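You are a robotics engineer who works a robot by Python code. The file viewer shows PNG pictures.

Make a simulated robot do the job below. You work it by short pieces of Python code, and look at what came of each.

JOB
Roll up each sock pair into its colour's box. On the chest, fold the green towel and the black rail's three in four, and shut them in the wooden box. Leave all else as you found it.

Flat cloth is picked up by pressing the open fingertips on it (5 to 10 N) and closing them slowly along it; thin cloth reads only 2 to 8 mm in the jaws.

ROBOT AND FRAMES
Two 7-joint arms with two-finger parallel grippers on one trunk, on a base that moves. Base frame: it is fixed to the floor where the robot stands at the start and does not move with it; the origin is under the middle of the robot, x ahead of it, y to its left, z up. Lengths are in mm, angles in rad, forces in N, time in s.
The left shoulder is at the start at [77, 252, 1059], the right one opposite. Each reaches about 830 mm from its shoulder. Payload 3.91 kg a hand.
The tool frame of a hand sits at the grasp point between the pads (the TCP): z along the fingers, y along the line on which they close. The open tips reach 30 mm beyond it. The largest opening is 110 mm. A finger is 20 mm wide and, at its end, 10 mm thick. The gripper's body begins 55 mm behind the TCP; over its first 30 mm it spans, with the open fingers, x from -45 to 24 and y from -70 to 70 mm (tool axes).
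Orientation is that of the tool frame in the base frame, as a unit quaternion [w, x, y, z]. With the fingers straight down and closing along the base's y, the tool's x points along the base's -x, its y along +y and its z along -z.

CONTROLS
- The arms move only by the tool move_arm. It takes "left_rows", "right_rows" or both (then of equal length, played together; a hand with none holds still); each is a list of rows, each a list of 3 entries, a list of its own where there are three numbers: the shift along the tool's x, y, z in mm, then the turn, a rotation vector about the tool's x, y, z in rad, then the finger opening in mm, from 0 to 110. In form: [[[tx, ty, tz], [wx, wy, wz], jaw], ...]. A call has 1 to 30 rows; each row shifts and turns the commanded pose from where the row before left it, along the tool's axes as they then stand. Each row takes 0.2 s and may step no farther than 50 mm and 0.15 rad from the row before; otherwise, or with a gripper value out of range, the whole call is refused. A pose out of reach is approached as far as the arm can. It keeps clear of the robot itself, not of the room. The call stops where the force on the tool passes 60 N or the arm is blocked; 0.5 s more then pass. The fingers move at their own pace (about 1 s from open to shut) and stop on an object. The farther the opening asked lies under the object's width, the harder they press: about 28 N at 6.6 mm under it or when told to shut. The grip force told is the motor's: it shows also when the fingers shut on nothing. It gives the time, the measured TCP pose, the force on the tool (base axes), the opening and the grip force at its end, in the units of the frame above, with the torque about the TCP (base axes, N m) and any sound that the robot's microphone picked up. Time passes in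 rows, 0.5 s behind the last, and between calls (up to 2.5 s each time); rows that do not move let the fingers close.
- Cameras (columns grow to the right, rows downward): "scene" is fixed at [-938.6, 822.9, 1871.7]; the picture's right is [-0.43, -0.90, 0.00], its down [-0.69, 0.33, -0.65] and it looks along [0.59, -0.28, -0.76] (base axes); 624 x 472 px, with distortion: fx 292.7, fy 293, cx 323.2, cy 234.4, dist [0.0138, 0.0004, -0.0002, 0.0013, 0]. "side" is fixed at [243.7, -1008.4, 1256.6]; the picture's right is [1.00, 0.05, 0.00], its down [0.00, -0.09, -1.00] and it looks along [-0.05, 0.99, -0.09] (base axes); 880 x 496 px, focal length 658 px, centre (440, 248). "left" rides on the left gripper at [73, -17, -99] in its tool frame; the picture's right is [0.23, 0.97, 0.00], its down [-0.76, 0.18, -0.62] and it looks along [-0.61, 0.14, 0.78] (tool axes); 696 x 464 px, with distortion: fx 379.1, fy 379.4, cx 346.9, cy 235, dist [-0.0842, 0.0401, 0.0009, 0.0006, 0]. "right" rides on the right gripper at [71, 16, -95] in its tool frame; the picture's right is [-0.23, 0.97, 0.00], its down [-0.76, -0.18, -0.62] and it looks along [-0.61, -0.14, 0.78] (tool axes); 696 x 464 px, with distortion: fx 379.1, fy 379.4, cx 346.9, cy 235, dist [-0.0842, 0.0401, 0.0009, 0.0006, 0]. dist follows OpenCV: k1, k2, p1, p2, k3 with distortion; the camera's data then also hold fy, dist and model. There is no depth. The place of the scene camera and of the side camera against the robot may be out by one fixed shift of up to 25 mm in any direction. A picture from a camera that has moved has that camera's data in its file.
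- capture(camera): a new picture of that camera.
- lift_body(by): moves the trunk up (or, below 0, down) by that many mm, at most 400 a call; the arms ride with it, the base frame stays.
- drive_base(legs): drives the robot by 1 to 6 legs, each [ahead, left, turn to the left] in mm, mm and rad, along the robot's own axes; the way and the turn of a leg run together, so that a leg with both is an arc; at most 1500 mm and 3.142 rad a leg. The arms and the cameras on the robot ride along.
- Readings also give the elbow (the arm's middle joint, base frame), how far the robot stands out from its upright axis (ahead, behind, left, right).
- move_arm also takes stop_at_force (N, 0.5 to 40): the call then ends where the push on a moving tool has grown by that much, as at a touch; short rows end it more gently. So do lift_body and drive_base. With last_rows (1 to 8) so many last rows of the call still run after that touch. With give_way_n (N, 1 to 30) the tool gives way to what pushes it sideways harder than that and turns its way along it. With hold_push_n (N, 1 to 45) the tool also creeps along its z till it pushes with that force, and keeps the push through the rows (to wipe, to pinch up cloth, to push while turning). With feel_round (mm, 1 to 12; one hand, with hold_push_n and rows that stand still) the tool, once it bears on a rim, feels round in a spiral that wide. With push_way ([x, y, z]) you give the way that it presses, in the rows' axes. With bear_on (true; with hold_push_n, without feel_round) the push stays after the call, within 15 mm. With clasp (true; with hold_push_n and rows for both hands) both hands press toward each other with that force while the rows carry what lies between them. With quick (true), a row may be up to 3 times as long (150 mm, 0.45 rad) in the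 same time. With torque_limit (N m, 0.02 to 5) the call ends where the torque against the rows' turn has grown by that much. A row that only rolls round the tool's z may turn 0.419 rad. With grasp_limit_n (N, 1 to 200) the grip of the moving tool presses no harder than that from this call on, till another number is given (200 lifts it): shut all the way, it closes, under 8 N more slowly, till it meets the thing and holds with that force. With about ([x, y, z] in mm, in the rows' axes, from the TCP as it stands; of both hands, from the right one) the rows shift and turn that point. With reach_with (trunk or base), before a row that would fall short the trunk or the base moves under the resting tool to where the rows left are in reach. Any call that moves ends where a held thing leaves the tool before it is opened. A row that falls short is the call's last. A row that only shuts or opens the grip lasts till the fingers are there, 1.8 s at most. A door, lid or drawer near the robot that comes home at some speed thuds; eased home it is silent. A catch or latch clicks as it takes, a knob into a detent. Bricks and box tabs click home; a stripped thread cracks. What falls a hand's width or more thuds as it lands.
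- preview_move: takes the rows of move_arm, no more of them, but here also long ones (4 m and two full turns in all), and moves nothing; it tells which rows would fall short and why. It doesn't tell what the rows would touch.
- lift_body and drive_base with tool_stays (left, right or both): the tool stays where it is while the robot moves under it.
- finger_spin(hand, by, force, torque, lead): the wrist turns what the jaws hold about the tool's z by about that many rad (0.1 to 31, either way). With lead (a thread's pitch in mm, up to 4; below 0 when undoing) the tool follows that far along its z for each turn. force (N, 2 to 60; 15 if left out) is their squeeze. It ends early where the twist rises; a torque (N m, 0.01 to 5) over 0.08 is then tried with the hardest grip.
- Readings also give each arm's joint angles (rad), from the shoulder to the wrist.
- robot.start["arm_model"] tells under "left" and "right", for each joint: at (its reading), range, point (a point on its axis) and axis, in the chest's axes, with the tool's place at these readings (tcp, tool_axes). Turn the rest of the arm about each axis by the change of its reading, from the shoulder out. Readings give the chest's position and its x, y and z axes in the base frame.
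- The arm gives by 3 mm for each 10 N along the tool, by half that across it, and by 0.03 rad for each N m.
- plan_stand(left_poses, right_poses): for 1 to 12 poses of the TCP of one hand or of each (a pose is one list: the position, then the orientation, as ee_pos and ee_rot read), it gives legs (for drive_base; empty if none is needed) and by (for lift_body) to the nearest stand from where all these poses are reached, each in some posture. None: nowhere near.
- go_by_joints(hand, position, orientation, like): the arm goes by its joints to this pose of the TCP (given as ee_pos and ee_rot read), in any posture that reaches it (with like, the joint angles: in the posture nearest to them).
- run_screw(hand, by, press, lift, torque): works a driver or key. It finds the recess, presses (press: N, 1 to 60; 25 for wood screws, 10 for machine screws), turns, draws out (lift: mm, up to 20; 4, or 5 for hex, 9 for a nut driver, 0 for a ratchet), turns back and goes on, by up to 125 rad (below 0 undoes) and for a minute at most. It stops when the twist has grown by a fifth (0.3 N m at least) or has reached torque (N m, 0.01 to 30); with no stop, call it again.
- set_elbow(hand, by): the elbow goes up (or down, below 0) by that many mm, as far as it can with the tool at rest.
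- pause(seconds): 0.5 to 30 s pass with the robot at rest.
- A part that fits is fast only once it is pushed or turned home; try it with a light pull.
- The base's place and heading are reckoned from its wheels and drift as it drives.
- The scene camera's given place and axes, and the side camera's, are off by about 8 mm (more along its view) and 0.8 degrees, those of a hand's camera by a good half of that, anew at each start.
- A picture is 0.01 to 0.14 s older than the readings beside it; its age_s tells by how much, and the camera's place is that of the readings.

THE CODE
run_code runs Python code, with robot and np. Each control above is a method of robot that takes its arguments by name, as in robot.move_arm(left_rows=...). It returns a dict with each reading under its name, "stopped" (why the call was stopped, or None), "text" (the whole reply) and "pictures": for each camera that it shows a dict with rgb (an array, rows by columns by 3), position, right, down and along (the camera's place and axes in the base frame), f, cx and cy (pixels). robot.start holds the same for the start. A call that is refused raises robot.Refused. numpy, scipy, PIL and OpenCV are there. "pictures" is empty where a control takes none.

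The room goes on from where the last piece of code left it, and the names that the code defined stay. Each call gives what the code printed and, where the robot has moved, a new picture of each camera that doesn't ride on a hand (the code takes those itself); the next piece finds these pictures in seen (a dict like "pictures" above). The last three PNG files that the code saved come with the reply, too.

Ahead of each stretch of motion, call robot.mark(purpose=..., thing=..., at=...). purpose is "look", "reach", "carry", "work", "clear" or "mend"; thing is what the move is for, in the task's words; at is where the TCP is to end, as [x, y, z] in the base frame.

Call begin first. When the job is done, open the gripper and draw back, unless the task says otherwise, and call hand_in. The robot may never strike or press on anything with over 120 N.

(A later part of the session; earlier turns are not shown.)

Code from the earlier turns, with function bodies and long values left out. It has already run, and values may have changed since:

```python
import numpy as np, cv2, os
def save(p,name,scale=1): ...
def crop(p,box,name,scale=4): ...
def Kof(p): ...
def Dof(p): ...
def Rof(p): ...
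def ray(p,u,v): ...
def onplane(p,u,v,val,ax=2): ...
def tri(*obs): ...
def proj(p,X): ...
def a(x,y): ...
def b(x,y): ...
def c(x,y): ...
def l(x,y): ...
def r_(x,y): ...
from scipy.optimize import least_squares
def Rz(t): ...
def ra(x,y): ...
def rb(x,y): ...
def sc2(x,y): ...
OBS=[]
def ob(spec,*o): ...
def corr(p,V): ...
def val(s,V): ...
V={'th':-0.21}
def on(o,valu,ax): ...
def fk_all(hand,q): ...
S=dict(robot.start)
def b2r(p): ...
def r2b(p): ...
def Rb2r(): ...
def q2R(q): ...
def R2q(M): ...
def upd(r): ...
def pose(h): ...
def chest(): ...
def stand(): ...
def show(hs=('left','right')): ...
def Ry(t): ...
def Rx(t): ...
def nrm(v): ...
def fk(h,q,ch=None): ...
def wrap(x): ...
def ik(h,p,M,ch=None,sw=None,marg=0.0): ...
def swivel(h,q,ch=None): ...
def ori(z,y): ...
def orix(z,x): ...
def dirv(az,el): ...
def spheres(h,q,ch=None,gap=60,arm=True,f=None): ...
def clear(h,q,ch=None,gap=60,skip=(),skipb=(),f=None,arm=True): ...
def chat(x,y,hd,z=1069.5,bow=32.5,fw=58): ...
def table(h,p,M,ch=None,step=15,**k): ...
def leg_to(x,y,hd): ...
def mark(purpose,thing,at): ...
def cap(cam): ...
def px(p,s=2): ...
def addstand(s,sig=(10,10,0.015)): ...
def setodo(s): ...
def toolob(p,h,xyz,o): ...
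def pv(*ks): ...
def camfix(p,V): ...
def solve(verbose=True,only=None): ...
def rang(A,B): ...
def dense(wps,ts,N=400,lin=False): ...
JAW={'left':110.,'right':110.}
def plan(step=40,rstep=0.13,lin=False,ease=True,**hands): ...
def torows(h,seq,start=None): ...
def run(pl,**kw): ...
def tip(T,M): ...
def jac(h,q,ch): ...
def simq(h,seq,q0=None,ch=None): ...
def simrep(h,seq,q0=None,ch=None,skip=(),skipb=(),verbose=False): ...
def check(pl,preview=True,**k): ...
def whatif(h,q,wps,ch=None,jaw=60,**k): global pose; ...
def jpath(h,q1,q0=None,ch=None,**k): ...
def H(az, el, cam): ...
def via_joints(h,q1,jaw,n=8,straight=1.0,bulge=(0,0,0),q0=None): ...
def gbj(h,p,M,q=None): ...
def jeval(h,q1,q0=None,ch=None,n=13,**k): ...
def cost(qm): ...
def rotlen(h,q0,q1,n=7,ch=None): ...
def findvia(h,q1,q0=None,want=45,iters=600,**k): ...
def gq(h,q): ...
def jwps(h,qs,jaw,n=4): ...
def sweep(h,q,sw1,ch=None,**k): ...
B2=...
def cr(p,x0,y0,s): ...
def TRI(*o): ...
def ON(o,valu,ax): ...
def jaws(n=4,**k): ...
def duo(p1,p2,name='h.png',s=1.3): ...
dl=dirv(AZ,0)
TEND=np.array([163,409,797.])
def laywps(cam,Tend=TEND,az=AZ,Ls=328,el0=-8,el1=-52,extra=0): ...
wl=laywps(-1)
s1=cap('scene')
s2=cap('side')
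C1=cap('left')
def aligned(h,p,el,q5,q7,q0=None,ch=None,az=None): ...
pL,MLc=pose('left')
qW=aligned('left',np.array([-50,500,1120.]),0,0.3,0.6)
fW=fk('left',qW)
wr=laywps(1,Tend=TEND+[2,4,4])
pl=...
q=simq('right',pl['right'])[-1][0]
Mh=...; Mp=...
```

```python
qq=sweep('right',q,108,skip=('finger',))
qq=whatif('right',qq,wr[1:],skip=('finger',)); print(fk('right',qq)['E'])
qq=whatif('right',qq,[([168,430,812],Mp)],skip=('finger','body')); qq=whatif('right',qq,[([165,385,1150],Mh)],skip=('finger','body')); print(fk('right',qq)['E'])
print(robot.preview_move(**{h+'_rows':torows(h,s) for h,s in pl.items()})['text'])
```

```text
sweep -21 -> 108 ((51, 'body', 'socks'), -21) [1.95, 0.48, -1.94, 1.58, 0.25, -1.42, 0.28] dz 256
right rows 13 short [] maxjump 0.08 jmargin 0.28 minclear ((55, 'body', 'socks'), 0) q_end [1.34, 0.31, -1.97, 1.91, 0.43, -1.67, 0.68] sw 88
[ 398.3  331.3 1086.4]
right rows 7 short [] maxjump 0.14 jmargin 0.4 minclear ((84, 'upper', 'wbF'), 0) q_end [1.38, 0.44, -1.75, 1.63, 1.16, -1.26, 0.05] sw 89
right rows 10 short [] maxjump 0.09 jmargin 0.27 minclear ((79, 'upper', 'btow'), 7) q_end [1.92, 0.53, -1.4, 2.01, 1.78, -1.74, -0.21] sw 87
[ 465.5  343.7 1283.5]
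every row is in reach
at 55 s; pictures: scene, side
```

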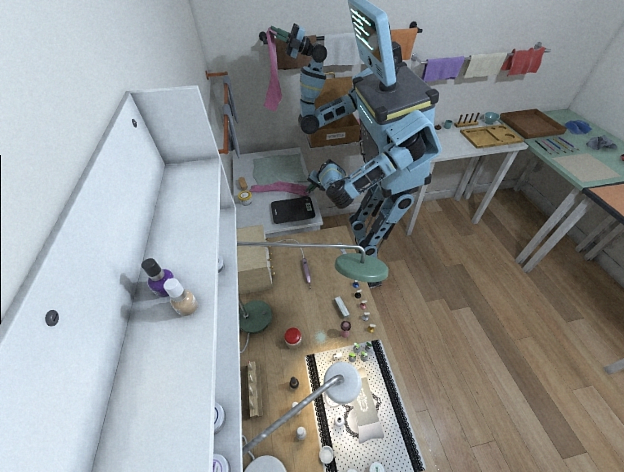

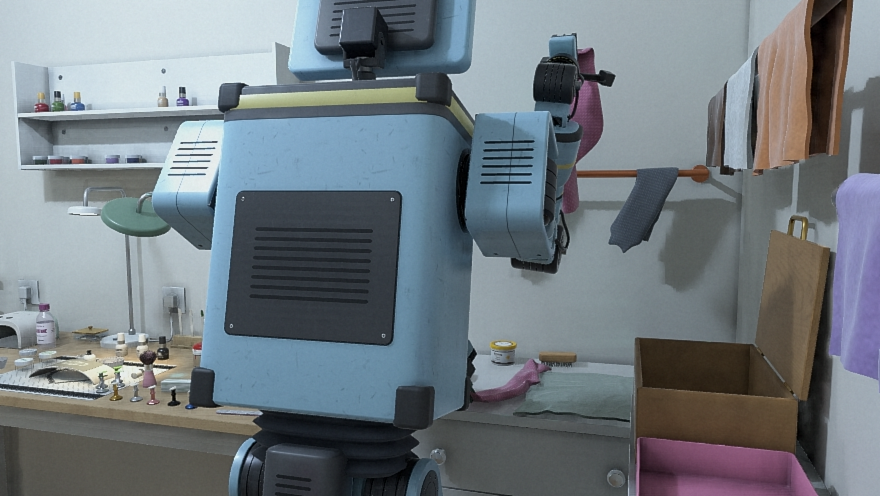

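```python
def levelroll(h,q,target):
    """change joints 5 and 7 equally so that the camera side (tool x) points to target"""
    best=min(np.linspace(-1.6,1.6,321),key=lambda d:-fk(h,q+np.array([0,0,0,0,d,0,d])*1)['M'][:,0]@target)
    return q+np.array([0,0,0,0,best,0,best])
qW=levelroll('left',aligned('left',np.array([-50,500,1120.]),0,2.1,2.1),np.array([0,0,1.])); print(np.round(qW,2).tolist())
def merge(*pls):
    n=max(len(s) for p in pls for s in p.values()); out={}
    for p in pls:
        for h,s in p.items(): out[h]=s+[s[-1]]*(n-len(s))
    return out
def delay(pl,k): return {h:[(pose(h)[0],pose(h)[1],JAW[h])]*k+s for h,s in pl.items()}
p1=pL-dl*45+[0,0,45]; q1=simq('left',[(p1,MLc,50)])[0][0]
w=[(pL-dl*6+[0,0,7],MLc,22),(pL-dl*28+[0,0,18],MLc,38),(p1,MLc,50)]+[(a_,b_,60) for a_,b_,c_ in via_joints('left',qW,60,n=6,straight=0.6,q0=q1)]
plL=plan(step=40,rstep=0.148,ease=False,left=w); simrep('left',plL['left'],skip=('finger',),verbose=True)
plR=plan(step=24,right=[wr[0]]); pl=merge(plL,delay(plR,5)); print(len(pl['left']))
```

```text
[1.17, 1.01, -1.2, 2.06, 2.18, 0.0, 2.18]
left rows 32 short [] maxjump 0.21 jmargin 0.37 minclear ((80, 'body', 'chest'), 0) q_end [0.61, 0.63, -0.41, 2.06, 1.42, -0.57, 2.63] sw 43
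   0 [1.23, 0.11, -1.84, 1.76, 0.27, -1.32, -0.03] 75 (80, 'body', 'chest')
   1 [1.23, 0.14, -1.84, 1.91, 0.27, -1.43, -0.0] 74 (115, 'body', 'scale')
   2 [1.24, 0.17, -1.79, 1.98, 0.33, -1.47, 0.03] 73 (135, 'body', 'scale')
   3 [1.22, 0.21, -1.72, 2.0, 0.41, -1.44, 0.07] 70 (138, 'body', 'scale')
   4 [1.2, 0.25, -1.65, 2.0, 0.48, -1.41, 0.11] 69 (139, 'body', 'scale')
   5 [1.17, 0.29, -1.59, 2.0, 0.56, -1.38, 0.15] 67 (139, 'body', 'scale')
   6 [1.15, 0.32, -1.52, 2.0, 0.64, -1.34, 0.19] 65 (140, 'body', 'scale')
   7 [1.13, 0.35, -1.46, 2.0, 0.72, -1.33, 0.24] 64 (142, 'body', 'scale')
   8 [1.11, 0.38, -1.4, 2.0, 0.8, -1.31, 0.3] 62 (143, 'body', 'scale')
   9 [1.09, 0.4, -1.34, 2.0, 0.87, -1.29, 0.35] 61 (144, 'body', 'scale')
   10 [1.06, 0.42, -1.28, 1.99, 0.95, -1.27, 0.41] 60 (144, 'body', 'scale')
   11 [1.04, 0.44, -1.22, 1.99, 1.02, -1.25, 0.47] 58 (144, 'body', 'scale')
   12 [1.02, 0.46, -1.17, 1.98, 1.08, -1.24, 0.54] 57 (145, 'body', 'scale')
   13 [0.99, 0.48, -1.12, 1.98, 1.15, -1.22, 0.61] 56 (146, 'body', 'scale')
   14 [0.97, 0.49, -1.06, 1.97, 1.21, -1.2, 0.68] 55 (149, 'body', 'scale')
   15 [0.95, 0.51, -1.01, 1.97, 1.26, -1.18, 0.76] 54 (152, 'body', 'scale')
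   16 [0.92, 0.52, -0.97, 1.96, 1.31, -1.16, 0.84] 53 (156, 'body', 'scale')
   17 [0.9, 0.54, -0.92, 1.96, 1.37, -1.14, 0.92] 52 (160, 'body', 'scale')
   18 [0.87, 0.55, -0.87, 1.95, 1.42, -1.11, 1.0] 51 (163, 'body', 'scale')
   19 [0.85, 0.56, -0.83, 1.95, 1.46, -1.09, 1.09] 50 (163, 'upper', 'ntab')
   20 [0.83, 0.57, -0.78, 1.95, 1.49, -1.06, 1.19] 50 (162, 'upper', 'ntab')
   21 [0.8, 0.58, -0.74, 1.96, 1.52, -1.02, 1.29] 49 (161, 'upper', 'ntab')
   22 [0.78, 0.58, -0.7, 1.96, 1.56, -0.99, 1.38] 48 (160, 'upper', 'ntab')
   23 [0.76, 0.59, -0.66, 1.96, 1.59, -0.95, 1.48] 47 (159, 'upper', 'ntab')
   24 [0.73, 0.6, -0.62, 1.97, 1.6, -0.9, 1.59] 47 (159, 'upper', 'ntab')
   25 [0.71, 0.61, -0.59, 1.98, 1.61, -0.86, 1.71] 46 (160, 'upper', 'ntab')
   26 [0.7, 0.61, -0.56, 1.99, 1.6, -0.81, 1.85] 46 (160, 'upper', 'ntab')
   27 [0.67, 0.62, -0.52, 2.0, 1.61, -0.76, 1.96] 45 (160, 'upper', 'ntab')
   28 [0.65, 0.62, -0.49, 2.01, 1.6, -0.71, 2.1] 45 (160, 'upper', 'ntab')
   29 [0.64, 0.62, -0.46, 2.03, 1.57, -0.65, 2.25] 44 (161, 'upper', 'ntab')
   30 [0.62, 0.63, -0.44, 2.04, 1.51, -0.61, 2.43] 44 (162, 'upper', 'ntab')
   31 [0.61, 0.63, -0.41, 2.06, 1.42, -0.57, 2.63] 43 (162, 'upper', 'ntab')
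32
at 55 s; pictures: none, as the robot has not moved
```

```python
qW0=aligned('left',np.array([-50,500,1120.]),0,0.3,0.6); fW=fk('left',qW0)
plL=plan(step=40,rstep=0.148,left=[(pL-dl*6+[0,0,7],MLc,22),(pL-dl*28+[0,0,18],MLc,38),(p1,MLc,50),(fW['p'],fW['M'],60)])
plL['left']=[(pL-dl*4+[0,0,6],MLc,20)]+plL['left']
simrep('left',plL['left'],skip=('finger',))
plR=plan(step=30,right=[wr[0]]); pl=merge(plL,delay(plR,4)); print(len(pl['left']))
mark('clear','pink sock',fW['p'])
run(pl); show()
q=np.array(S['right_joint angles']); qq=sweep('right',q,108,skip=('finger',))
qe=simq('left',[(pose('left')[0],pose('left')[1]@Rz(-t),60) for t in np.linspace(0.1,3.45,35)]); print(np.round(qe[-1][0],2))
s1=cap('scene'); crop(s1,(220,130,330,230),'a.png',8)
```

```text
left rows 15 short [] maxjump 0.19 jmargin 0.12 minclear ((72, 'upper', 'lamp'), 14) q_end [1.17, 1.01, -1.2, 2.06, 0.33, -0.0, 0.57] sw 80
19
   >> ["left joints allow a turn about the tool's z of: [6.283, -4.887]", "right joints allow a turn about the tool's z of: [0.349, -3.665]"]
t 59.0 stopped None stand [75. 12.] 91.1 chest [  77.5   17.6 1242.8] trunk [-491.0, 23.0]
left [ -49.3  500.8 1121.2] z [0.83, 0.56, 0.0] y [-0.54, 0.79, 0.31] gap 58.9 grip 0.1 F [ 0.2 -0.3 -0.4] 
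   q [1.18, 1.01, -1.21, 2.06, 0.32, 0.0, 0.58] elbow [-445.4  198.5 1131. ]
right [ 279.3  690.2 1165.7] z [0.37, 0.92, -0.14] y [-0.05, -0.13, -0.99] gap 3.5 grip 12.3 F [-0.1  0.5  0.7] 
   q [0.92, -0.19, -0.13, 1.59, -0.76, -1.02, -1.09] elbow [ 257.6  272.8 1008. ]
  sweep -3 -> 108 ((52, 'body', 'socks'), -3) [1.96, 0.49, -1.94, 1.59, 0.25, -1.42, 0.27] dz 270
[ 1.2  1.  -1.2  2.1  2.   0.   2.3]
at 59 s; pictures: scene, side, a.png
```

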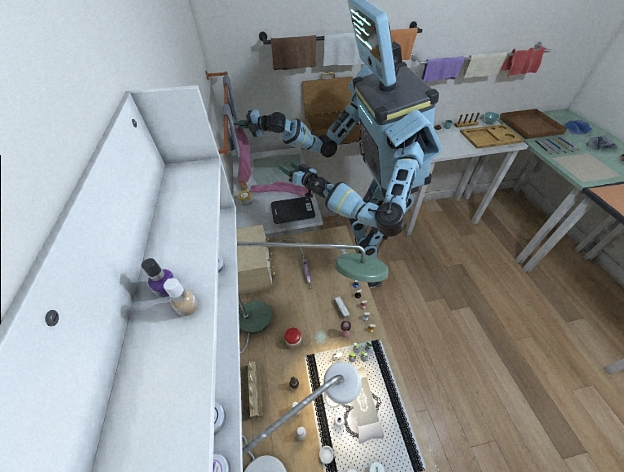

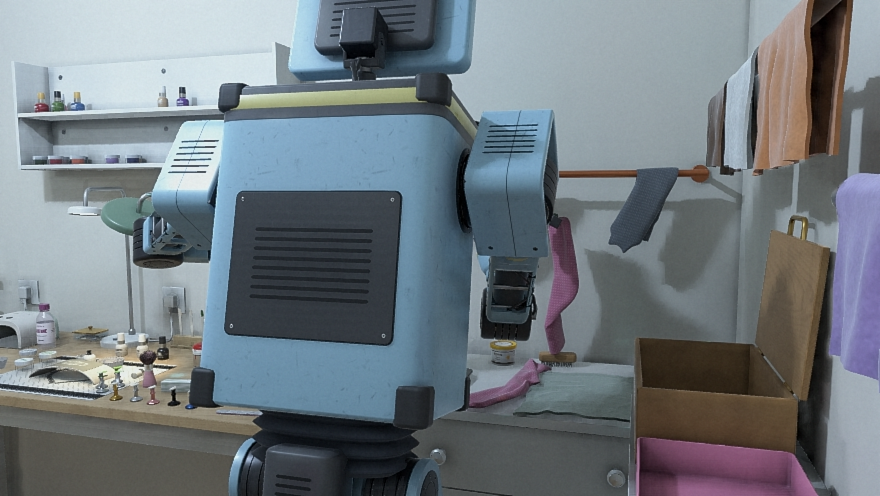

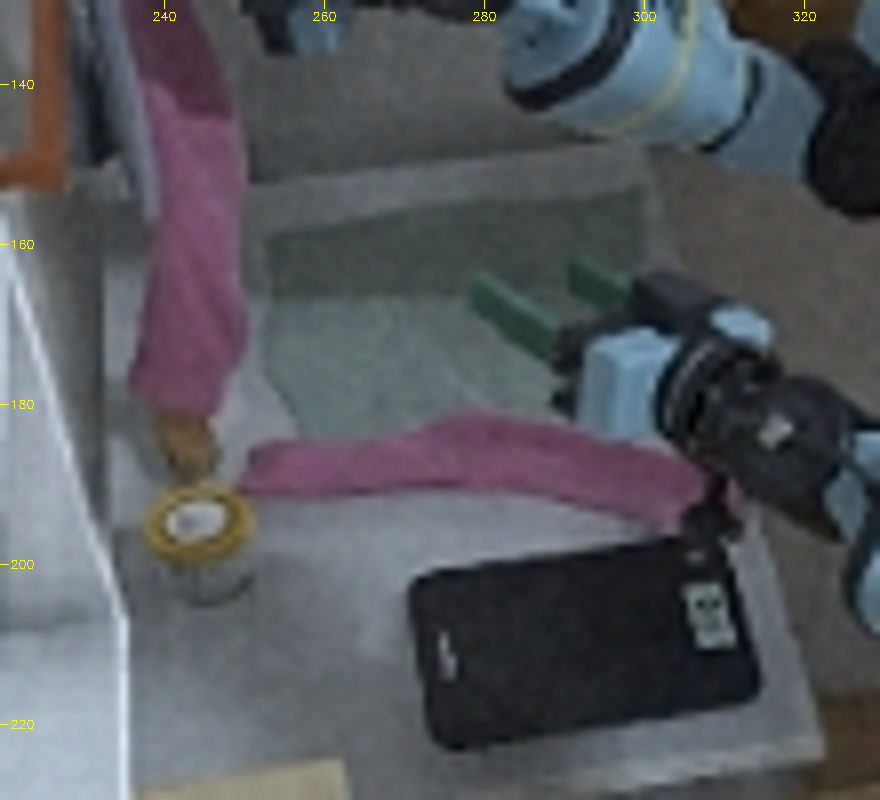

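```python
def extra(r):
    e=[l for l in r['text'].split('\n') if not any(l.startswith(x) for x in('time','left_','right_','trunk','robot x','stands','chest'))]
    if e: print('   >>',e)
    return r
def rollrows(h,ang,per=0.4):
    n=int(np.ceil(abs(ang)/per)); return [[[0,0,0],[0,0,float(ang/n)],float(JAW[h])] for i in range(n)]
Mx=pose('left')[1]; up=Mx.T@[0,0,1.]; ang=np.arctan2(up[1],up[0]); ang=ang if ang<0 else ang-2*np.pi; print(ang)
mark('reach','pink sock pair',[150,380,1100])
extra(upd(robot.move_arm(left_rows=rollrows('left',ang)))); show(('left',))
mark('carry','pink sock',wr[-1][0])
extra(upd(robot.set_elbow(hand='right',by=270))); show(('right',)); print(swivel('right',S['right_joint angles']))
D1=cap('left'); save(D1,'l.png',2); s2=cap('side'); crop(s2,(460,200,680,440),'b.png',4)
```

```text
-3.4564434103652504
   >> ["left joints allow a turn about the tool's z of: [6.283, -1.396]"]
t 61.9 stopped None stand [75. 12.] 91.1 chest [  77.4   17.8 1242.6] trunk [-491.0, 23.0]
left [ -49.   500.5 1120.8] z [0.83, 0.56, -0.0] y [0.56, -0.83, 0.0] gap 58.9 grip 0.0 F [ 0.2 -0.5 -0.5] 
   q [1.19, 1.01, -1.22, 2.06, 2.09, 0.01, 2.27] elbow [-445.1  198.2 1133. ]
t 65.1 stopped None stand [75. 12.] 91.1 chest [  77.7   17.9 1242.5] trunk [-491.0, 23.0]
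right [ 279.3  689.9 1165.4] z [0.37, 0.92, -0.14] y [-0.05, -0.13, -0.99] gap 3.5 grip 12.3 F [-0.1  0.5  0.5] 
   q [1.97, 0.49, -1.96, 1.6, 0.25, -1.42, 0.28] elbow [ 454.5  349.4 1280. ]
108.68455088206542
at 65 s; pictures: scene, side, l.png, b.png
```

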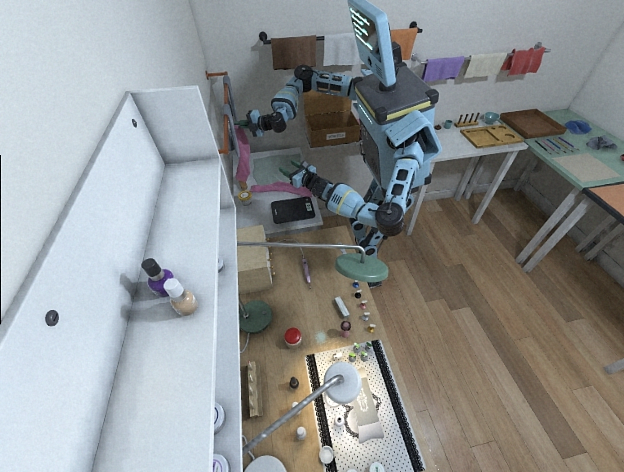

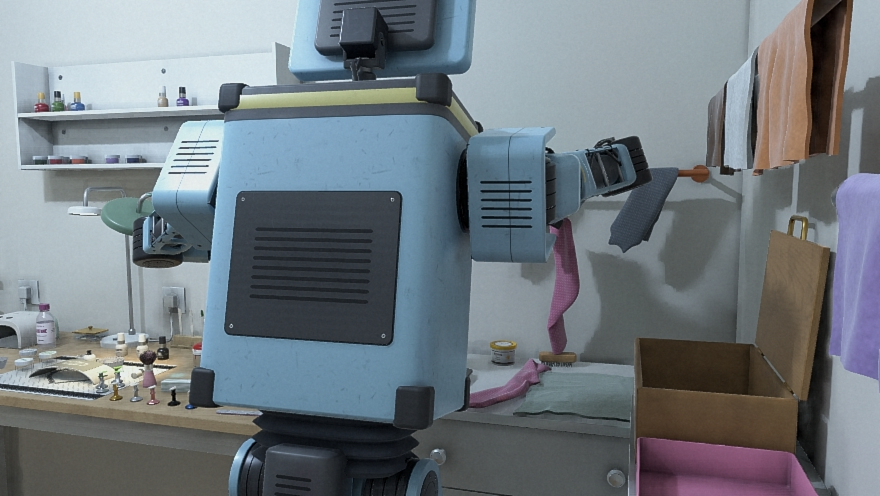

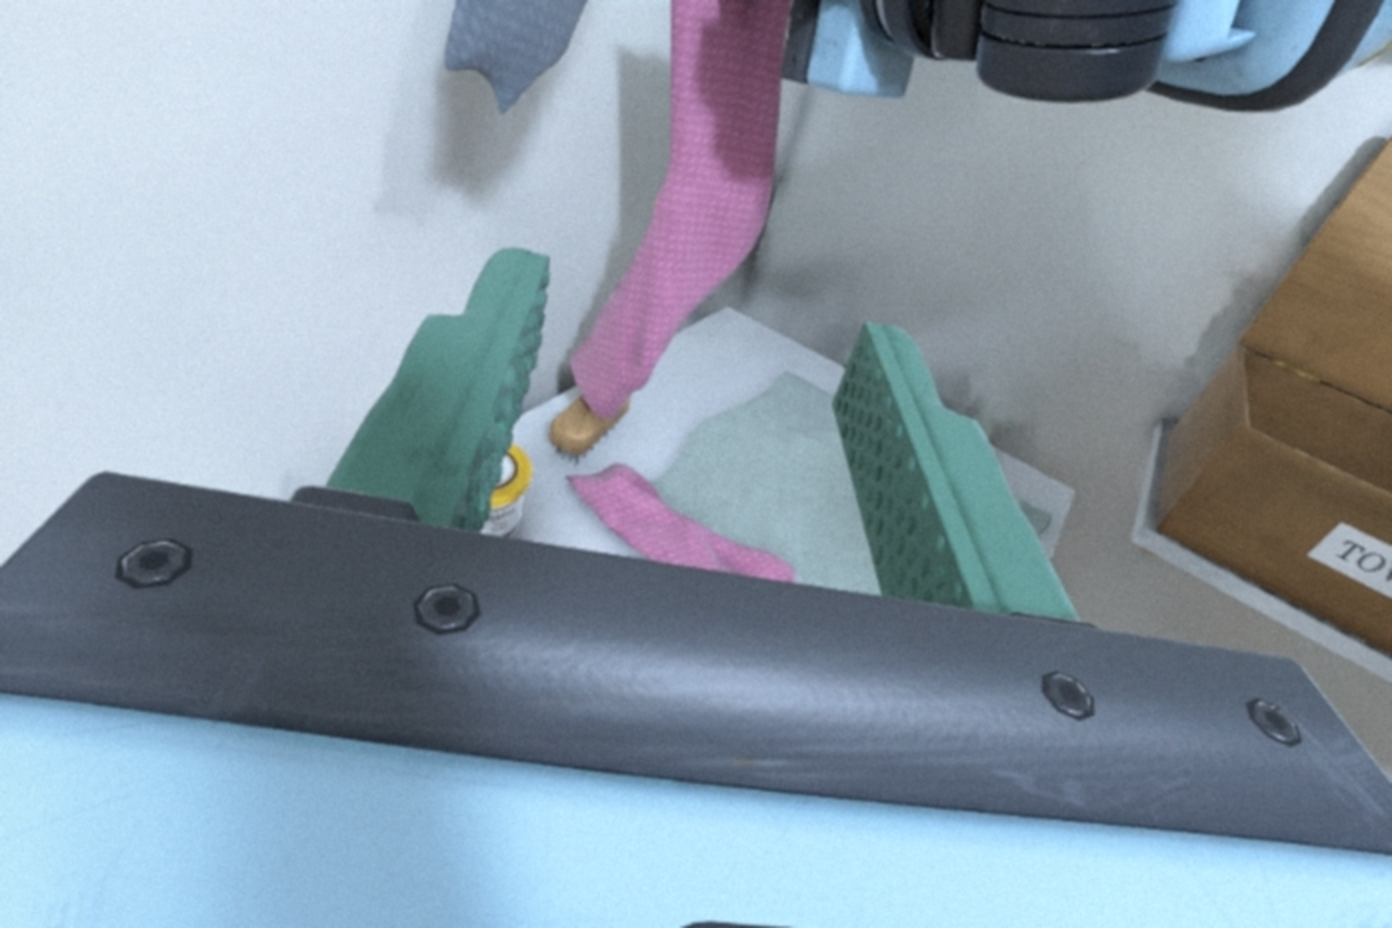

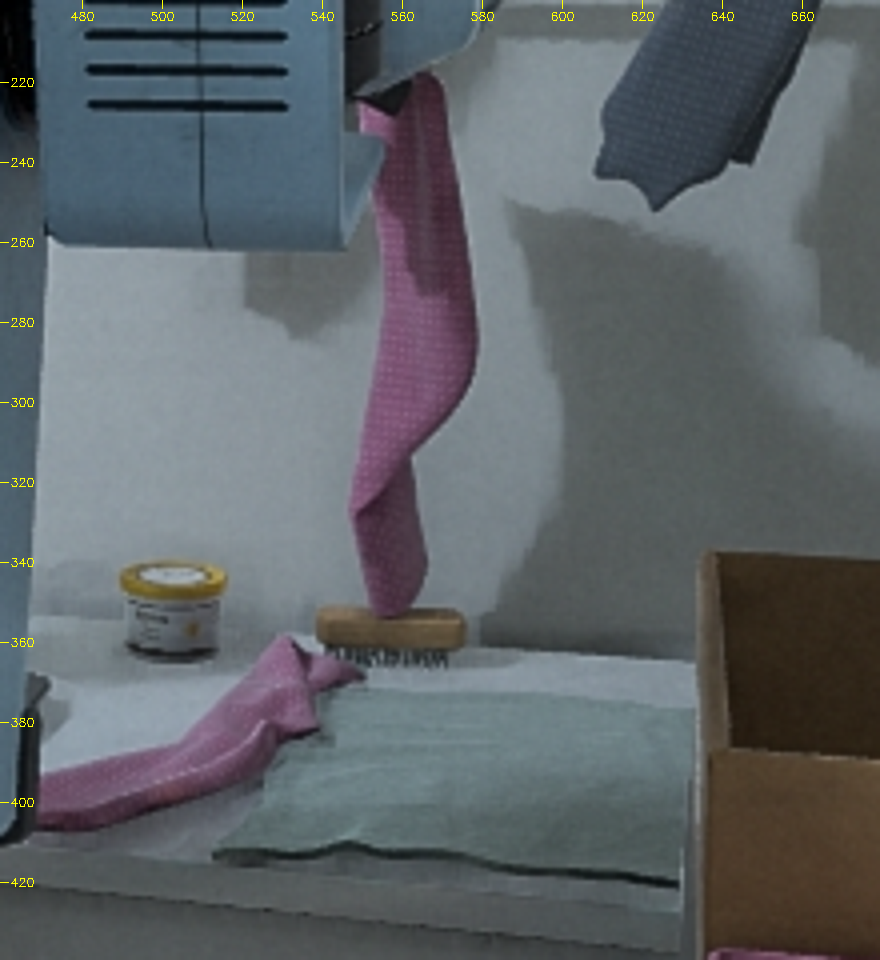

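```python
f=px(D1); s1=cap('scene')
bb=cr(s2,460,200,4)
print('B cuff low',TRI(f(606,420),bb(388,617)))
print('B cuff other',TRI(f(570,366),bb(427,570)))
print('B edge',TRI(f(647,383),bb(351,515)), 'heel',TRI(f(768,215),bb(478,345)))
print('A cuff left',ON(f(567,477),786,2),'ridge',TRI(f(617,464),bb(288,637)),'right',ON(bb(366,676),786,2))
print('A heel',ON(f(793,572),792,2),ON(bb(316,730),792,2))
def topview(p,z=784,box=(60,420,330,780),s=2.5,grid=50):
    c=corr(p,V); xs=np.arange(box[0],box[1],1/s); ys=np.arange(box[3],box[2],-1/s); X,Y=np.meshgrid(xs,ys)
    P=np.c_[X.ravel(),Y.ravel(),np.full(X.size,z)]; cc=(P-c['position'])@Rof(c).T; D=Dof(c)
    zz=np.where(cc[:,2]>10,cc[:,2],np.nan); x=cc[:,0]/zz; y=cc[:,1]/zz; r2=x*x+y*y; k=1+D[0]*r2+D[1]*r2*r2
    u=(x*k+2*D[2]*x*y+D[3]*(r2+2*x*x))*c['f']+c['cx']; v=(y*k+D[2]*(r2+2*y*y)+2*D[3]*x*y)*c.get('fy',c['f'])+c['cy']
    im=cv2.remap(p['rgb'],np.nan_to_num(u,nan=-9).reshape(X.shape).astype('f4'),np.nan_to_num(v,nan=-9).reshape(X.shape).astype('f4'),cv2.INTER_CUBIC)
    ov=im.copy()
    for gx in range(int(np.ceil(box[0]/grid))*grid,box[1],grid):
        i=int((gx-box[0])*s); cv2.line(ov,(i,0),(i,im.shape[0]),(255,255,0),1); cv2.putText(im,str(gx),(i+2,12),cv2.FONT_HERSHEY_SIMPLEX,0.45,(255,255,0),1); cv2.putText(ov,str(gx),(i+2,12),cv2.FONT_HERSHEY_SIMPLEX,0.45,(255,255,0),1)
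    for gy in range(int(np.ceil(box[2]/grid))*grid,box[3],grid):
        i=int((box[3]-gy)*s); cv2.line(ov,(0,i),(im.shape[1],i),(255,255,0),1); cv2.putText(im,str(gy),(2,i-2),cv2.FONT_HERSHEY_SIMPLEX,0.45,(255,255,0),1); cv2.putText(ov,str(gy),(2,i-2),cv2.FONT_HERSHEY_SIMPLEX,0.45,(255,255,0),1)
    return cv2.addWeighted(im,0.7,ov,0.3,0)
save(np.hstack([topview(s1,790,s=2),topview(D1,790,s=2)]),'a.png')
```

```text
B cuff low (array([299.4, 738.8, 821.2]), array([5.4, 5.4]))
B cuff other (array([317.3, 796.9, 838.4]), array([4.5, 4.5]))
B edge (array([278.7, 697. , 892.4]), array([2.3, 2.3])) heel (array([ 356.9,  676.3, 1011.2]), array([8.1, 8.1]))
A cuff left [260.8 740.3 786. ] ridge (array([247.5, 688.8, 823.4]), array([12.6, 12.6])) right [286.8 706.9 786. ]
A heel [303.2 545.6 792. ] [274.8 566.9 792. ]
at 65 s; pictures: a.png
```

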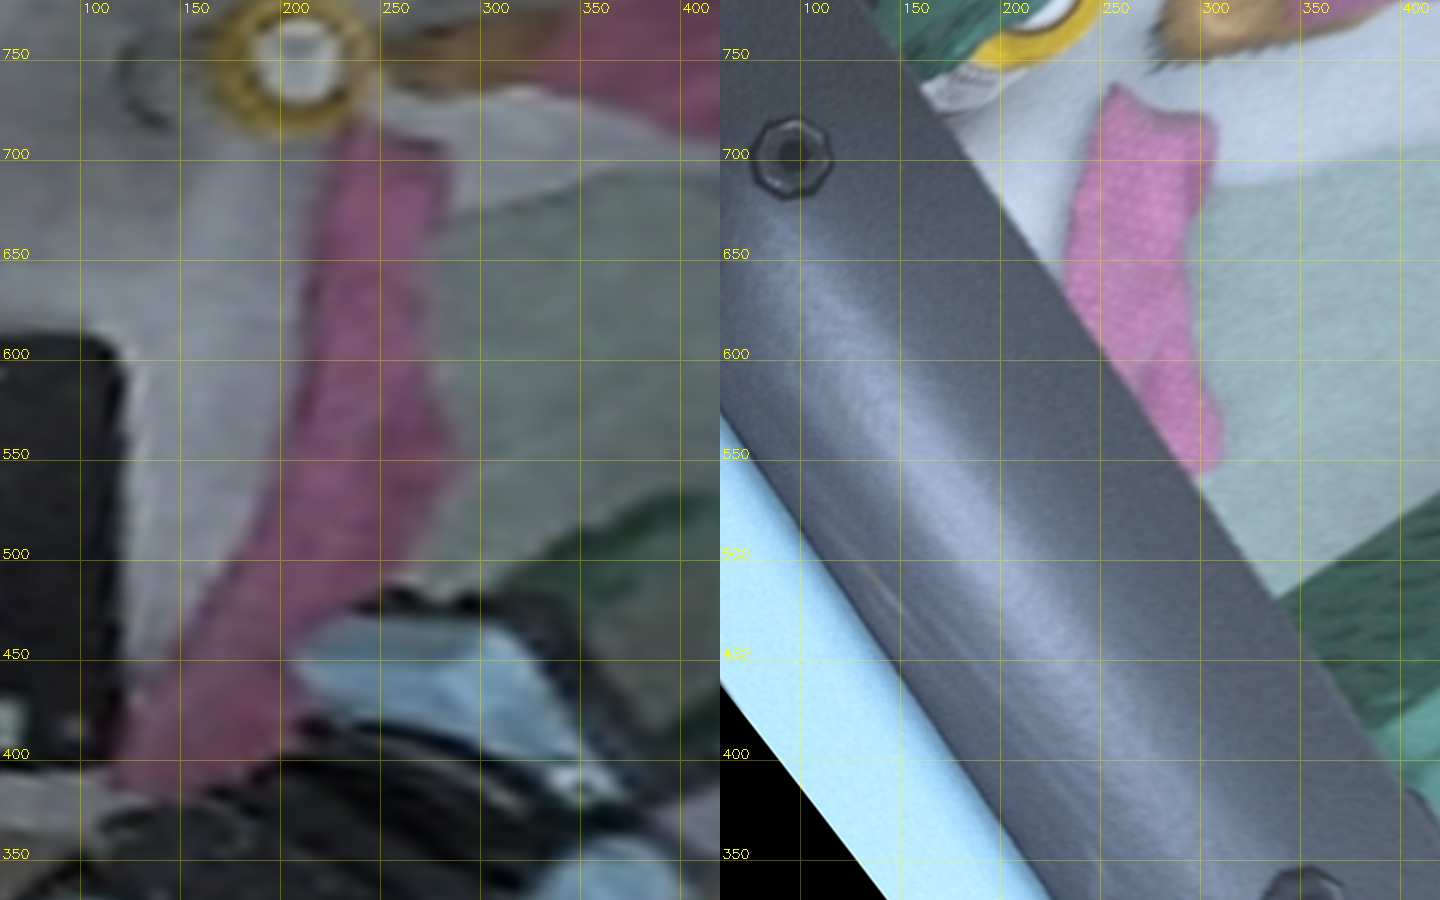

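```python
ob(('jx','jy','jz'),f(487,472)) if False else None
ob(('g1x','g1y','g1z'),f(503,112)); ob(('chx1','chy1','chz'),f(728,308)); ob(('chx1','chy0','chz'),f(1075,491)); ob(('bx0','by1','bz1'),f(1241,346)); ob(('shx0','shy1','shz'),f(1138,540)); ob(('bx0','by1','shz'),f(1158,530)); ob(('t4x','t4y','chz+4'),f(786,373))
ob(('p2x','p2y','p2z'),px(B2)(935,199))
solve(); setodo(1); pv('left','right','st1','th','ch')
Mt=H(104,-10,1)
pl=plan(step=20,rstep=0.11,right=[(tip([262,680,1150],Mt),Mt)]); check(pl,preview=False)
run(pl); show(('right',))
D2=cap('left'); save(D2,'l.png',1.5); s2=cap('side'); crop(s2,(460,200,680,440),'b.png',3)
```

```text
('brtx', 'whty', 'rtz') side None [ 0.9 -3.5]
('bx0', 'by1', 'bz1') left 25 [-0.9 42.7]
tip left [-0.3  4.4]
tip left [ 0.1 -5. ]
cost 64.68698072455243
{'th': -0.2408, 'left_r0': 0.0032, 'left_t0': -2.5, 'left_r1': -0.0058, 'left_t1': 4.1, 'left_r2': -0.0113, 'left_t2': 4.5, 'right_r0': 0.0103, 'right_t0': -2.4, 'right_r1': 0.0157, 'right_t1': -5.5, 'right_r2': -0.003, 'right_t2': -13.0, 'chz': 784.0, 'chx1': 635.8, 'chy0': 369.9, 'chx0': -78.3, 'chy1': 812.5, 'chbx': 652.2, 'chby': 405.0, 'st1_x': 11.2, 'st1_y': -8.5, 'st1_a': -0.0159}
right rows 7 short [] maxjump 0.12 jmargin 0.56 minclear ((-1, 'upper', 'btow'), 6) q_end [2.01, 0.81, -2.01, 1.86, 0.0, -0.77, 0.26] sw 107
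   >> ["right joints allow a turn about the tool's z of: [4.887, -3.84]"]
t 67.1 stopped None stand [78. 10.] 91.2 chest [  80.5   15.9 1242.9] trunk [-491.0, 23.0]
right [ 268.6  650.8 1155.4] z [-0.23, 0.96, -0.18] y [0.04, -0.17, -0.98] gap 3.5 grip 12.6 F [0.2 0.8 0.6] 
   q [2.01, 0.81, -2.01, 1.86, 0.01, -0.77, 0.26] elbow [ 547.9  292.2 1280.9]
at 68 s; pictures: scene, side, l.png, b.png
```

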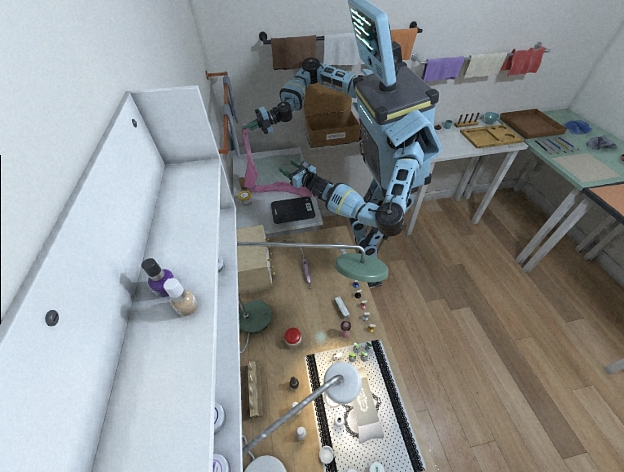

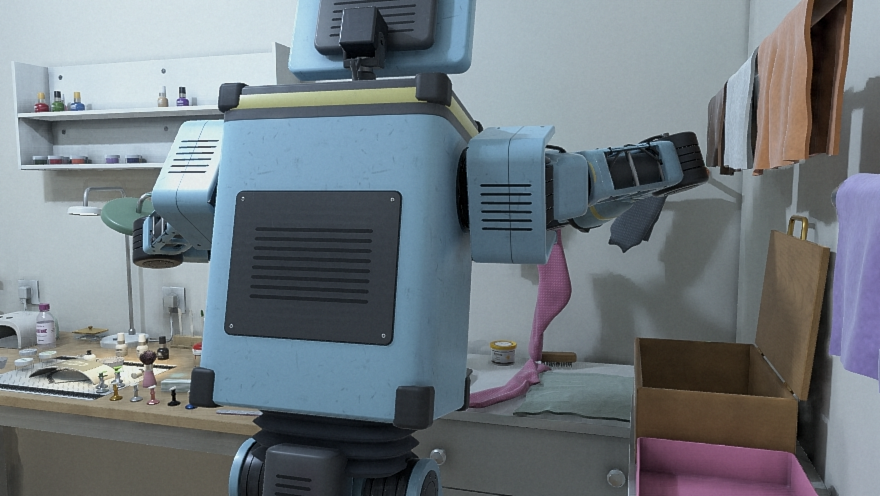

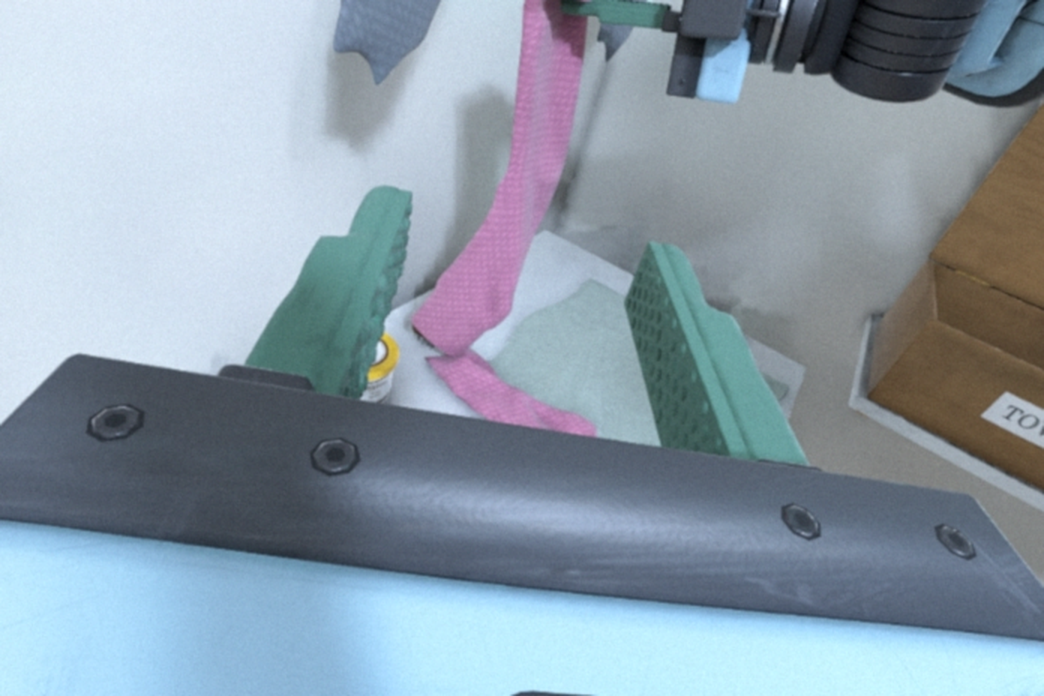

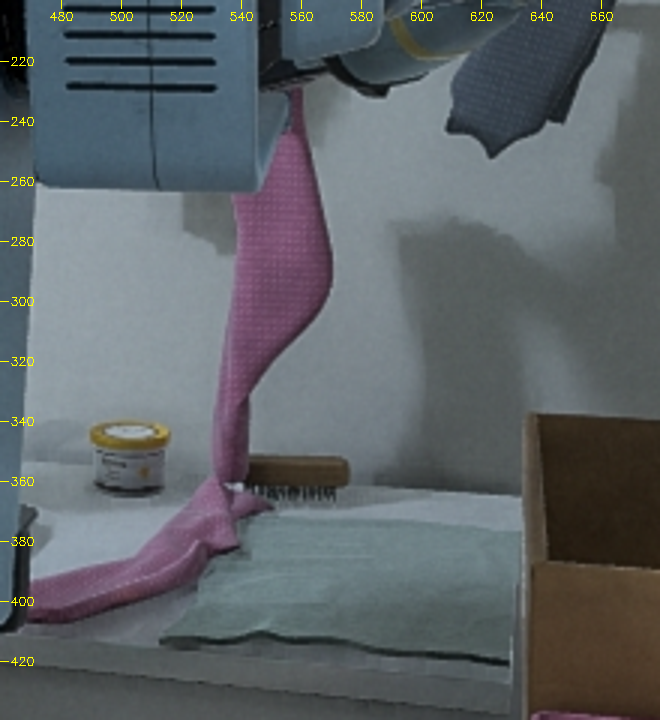

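```python
OBS[:]=[(sp,oo) for sp,oo in OBS if not(sp==('bx0','by1','bz1') and oo[0][0] is D1)]
def go(pl,need=10,skip=('finger',),skipb=(),preview=False,**kw):
    for h,seq in pl.items():
        qs=simq(h,seq); cl=min((clear(h,x[0],gap=w[2],skip=skip,skipb=skipb),i) for i,(x,w) in enumerate(zip(qs,seq)))
        bad=[i for i,x in enumerate(qs) if x[2]>4 or x[3]>0.04]
        print(h,len(seq),'rows, clear',cl,'short',bad,'sw',round(swivel(h,qs[-1][0])))
        if cl[0][0]<need or bad: raise RuntimeError('plan not safe')
    return run(pl,**kw)
w=[]
for T,az,el in(([228,655,1095],96,-14),([212,580,992],84,-26),([190,492,890],73,-39),([165,412,801],68,-52)):
    M=H(az,el,1); w.append((tip(T,M),M))
pl=plan(step=30,right=w); go(pl,need=0); show(('right',))
s1=cap('scene'); s2=cap('side'); C1=cap('right'); crop(s2,(460,320,680,440),'b.png',4); save(C1,'r.png',1.5); save(topview(s1,790,s=2),'a.png')
```

```text
right 16 rows, clear ((9, 'upper', 'btow'), 0) short [] sw 88
   >> ["right joints allow a turn about the tool's z of: [3.491, -4.189]"]
t 71.8 stopped None stand [78. 10.] 91.2 chest [  80.5   16.  1242.8] trunk [-491.0, 23.0]
right [158.7 396.2 823.5] z [0.23, 0.58, -0.78] y [-0.3, -0.73, -0.62] gap 3.5 grip 12.3 F [0.  0.4 0.1] 
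   q [1.34, 0.3, -1.98, 1.9, 0.42, -1.66, 0.69] elbow [ 398.6  330.9 1086. ]
at 72 s; pictures: scene, side, b.png, r.png, a.png
```

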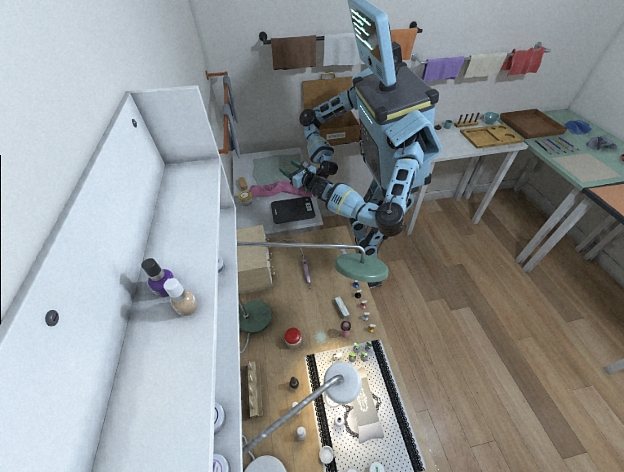

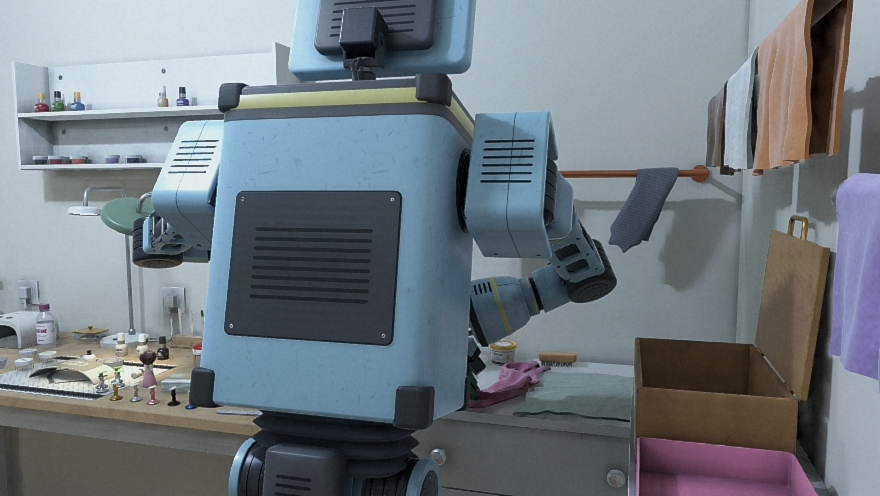

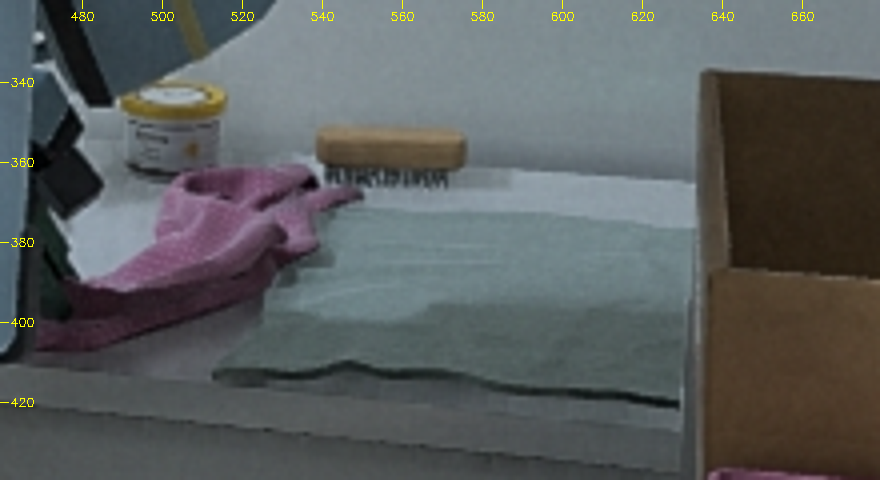

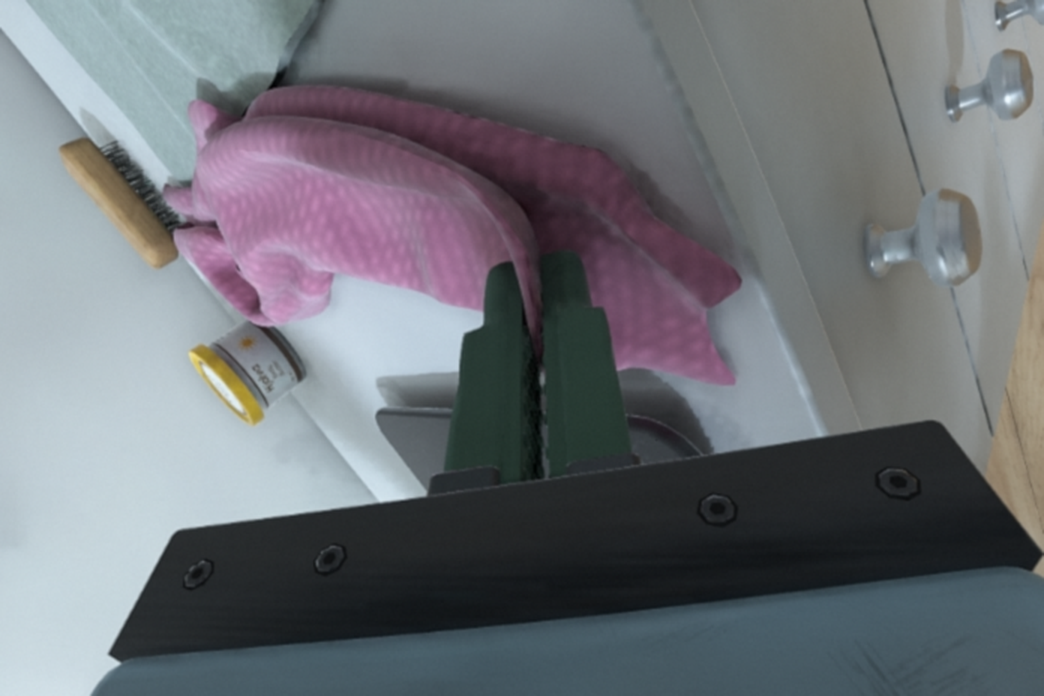

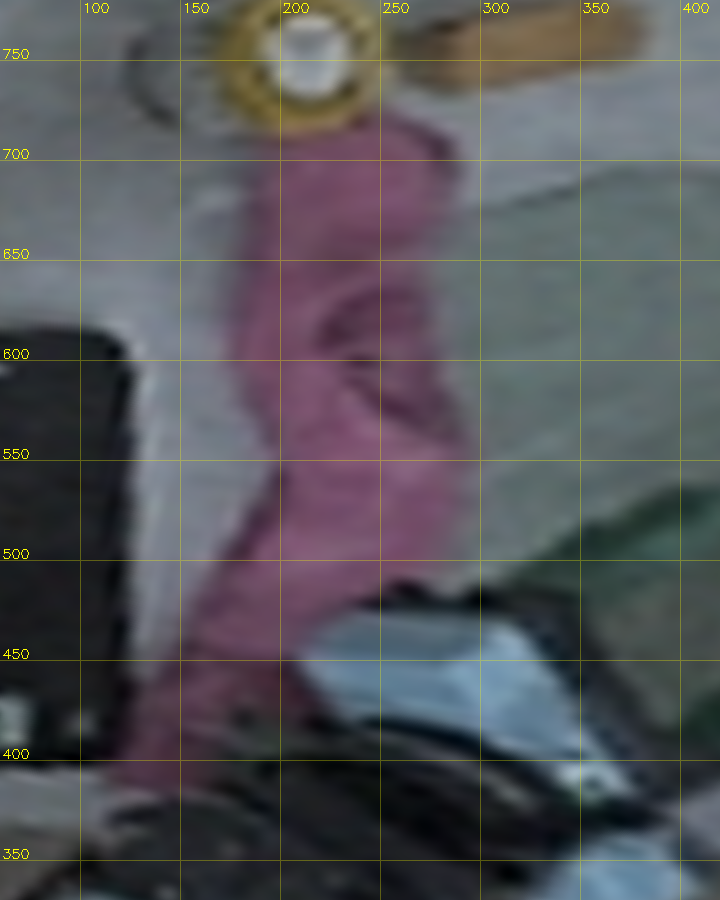

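```python
f=px(C1,1.5)
for nm,uv in dict(c1=(741,280),c2=(735,383),notch=(707,308),r1=(600,152),r2=(650,210),l1=(655,372),l2=(410,288),edge1=(640,5),edge2=(820,425)).items(): print(nm,ON(f(*uv),787 if 'edge' not in nm else 784,2))
print('B toe',TRI(f(538,345),(corr and C1,538/1.5,345/1.5)) if False else '')
save(topview(C1,788,box=(80,300,340,560),s=4,grid=20),'a.png')
```

```text
c1 [151.6 364.1 787. ]
c2 [121.3 378.2 787. ]
notch [145.4 376.1 787. ]
r1 [190.8 384.  787. ]
r2 [173.8 378.6 787. ]
l1 [125.8 402.9 787. ]
l2 [172.6 503.8 787. ]
edge1 [213.  361.1 784. ]
edge2 [104.6 361.7 784. ]
B toe
at 72 s; pictures: a.png
```

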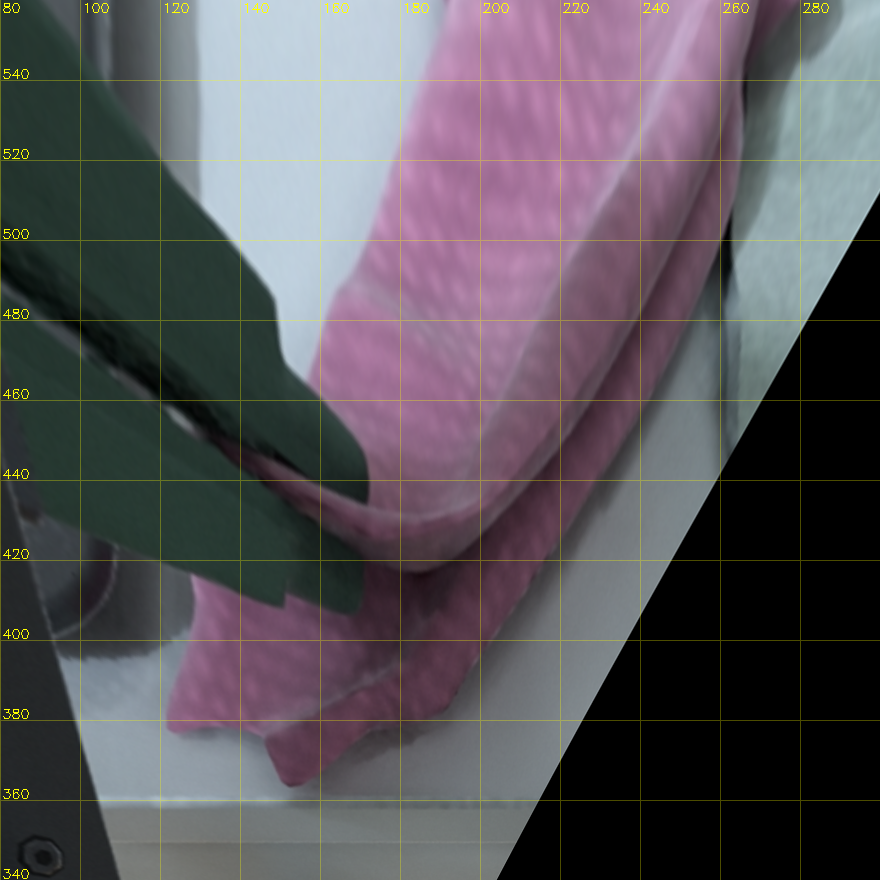

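```python
pR,MRc=pose('right'); Mp=orix([0,0,-1],dirv(-27,0))
pl=plan(step=25,right=[(pR-dl*9+[0,0,0],MRc,0),(pR-dl*15+[0,0,7],MRc,22),(pR-dl*36+[0,0,17],MRc,38),(pR-dl*42+[0,0,40],H(66,-62,1),55),([175,415,862],Mp,80)])
mark('reach','pink sock pair',[175,415,818])
go(pl); show(('right',))
C1=cap('right'); save(C1,'r.png',1.5); save(topview(C1,790,box=(80,300,340,560),s=3.5,grid=20),'a.png')
```

```text
right 9 rows, clear ((67, 'body', 'scale'), 0) short [] sw 83
   >> ["right joints allow a turn about the tool's z of: [3.316, -3.316]"]
t 74.2 stopped None stand [78. 10.] 91.2 chest [  80.6   16.1 1242.7] trunk [-491.0, 23.0]
right [175.1 415.9 862.4] z [-0.0, -0.0, -1.0] y [-0.45, -0.89, 0.0] gap 80.7 grip 0.1 F [ 0.1 -0.1 -0.1] 
   q [1.38, 0.51, -1.62, 1.79, 1.16, -1.41, 0.24] elbow [ 463.1  321.9 1113. ]
at 74 s; pictures: scene, side, r.png, a.png
```

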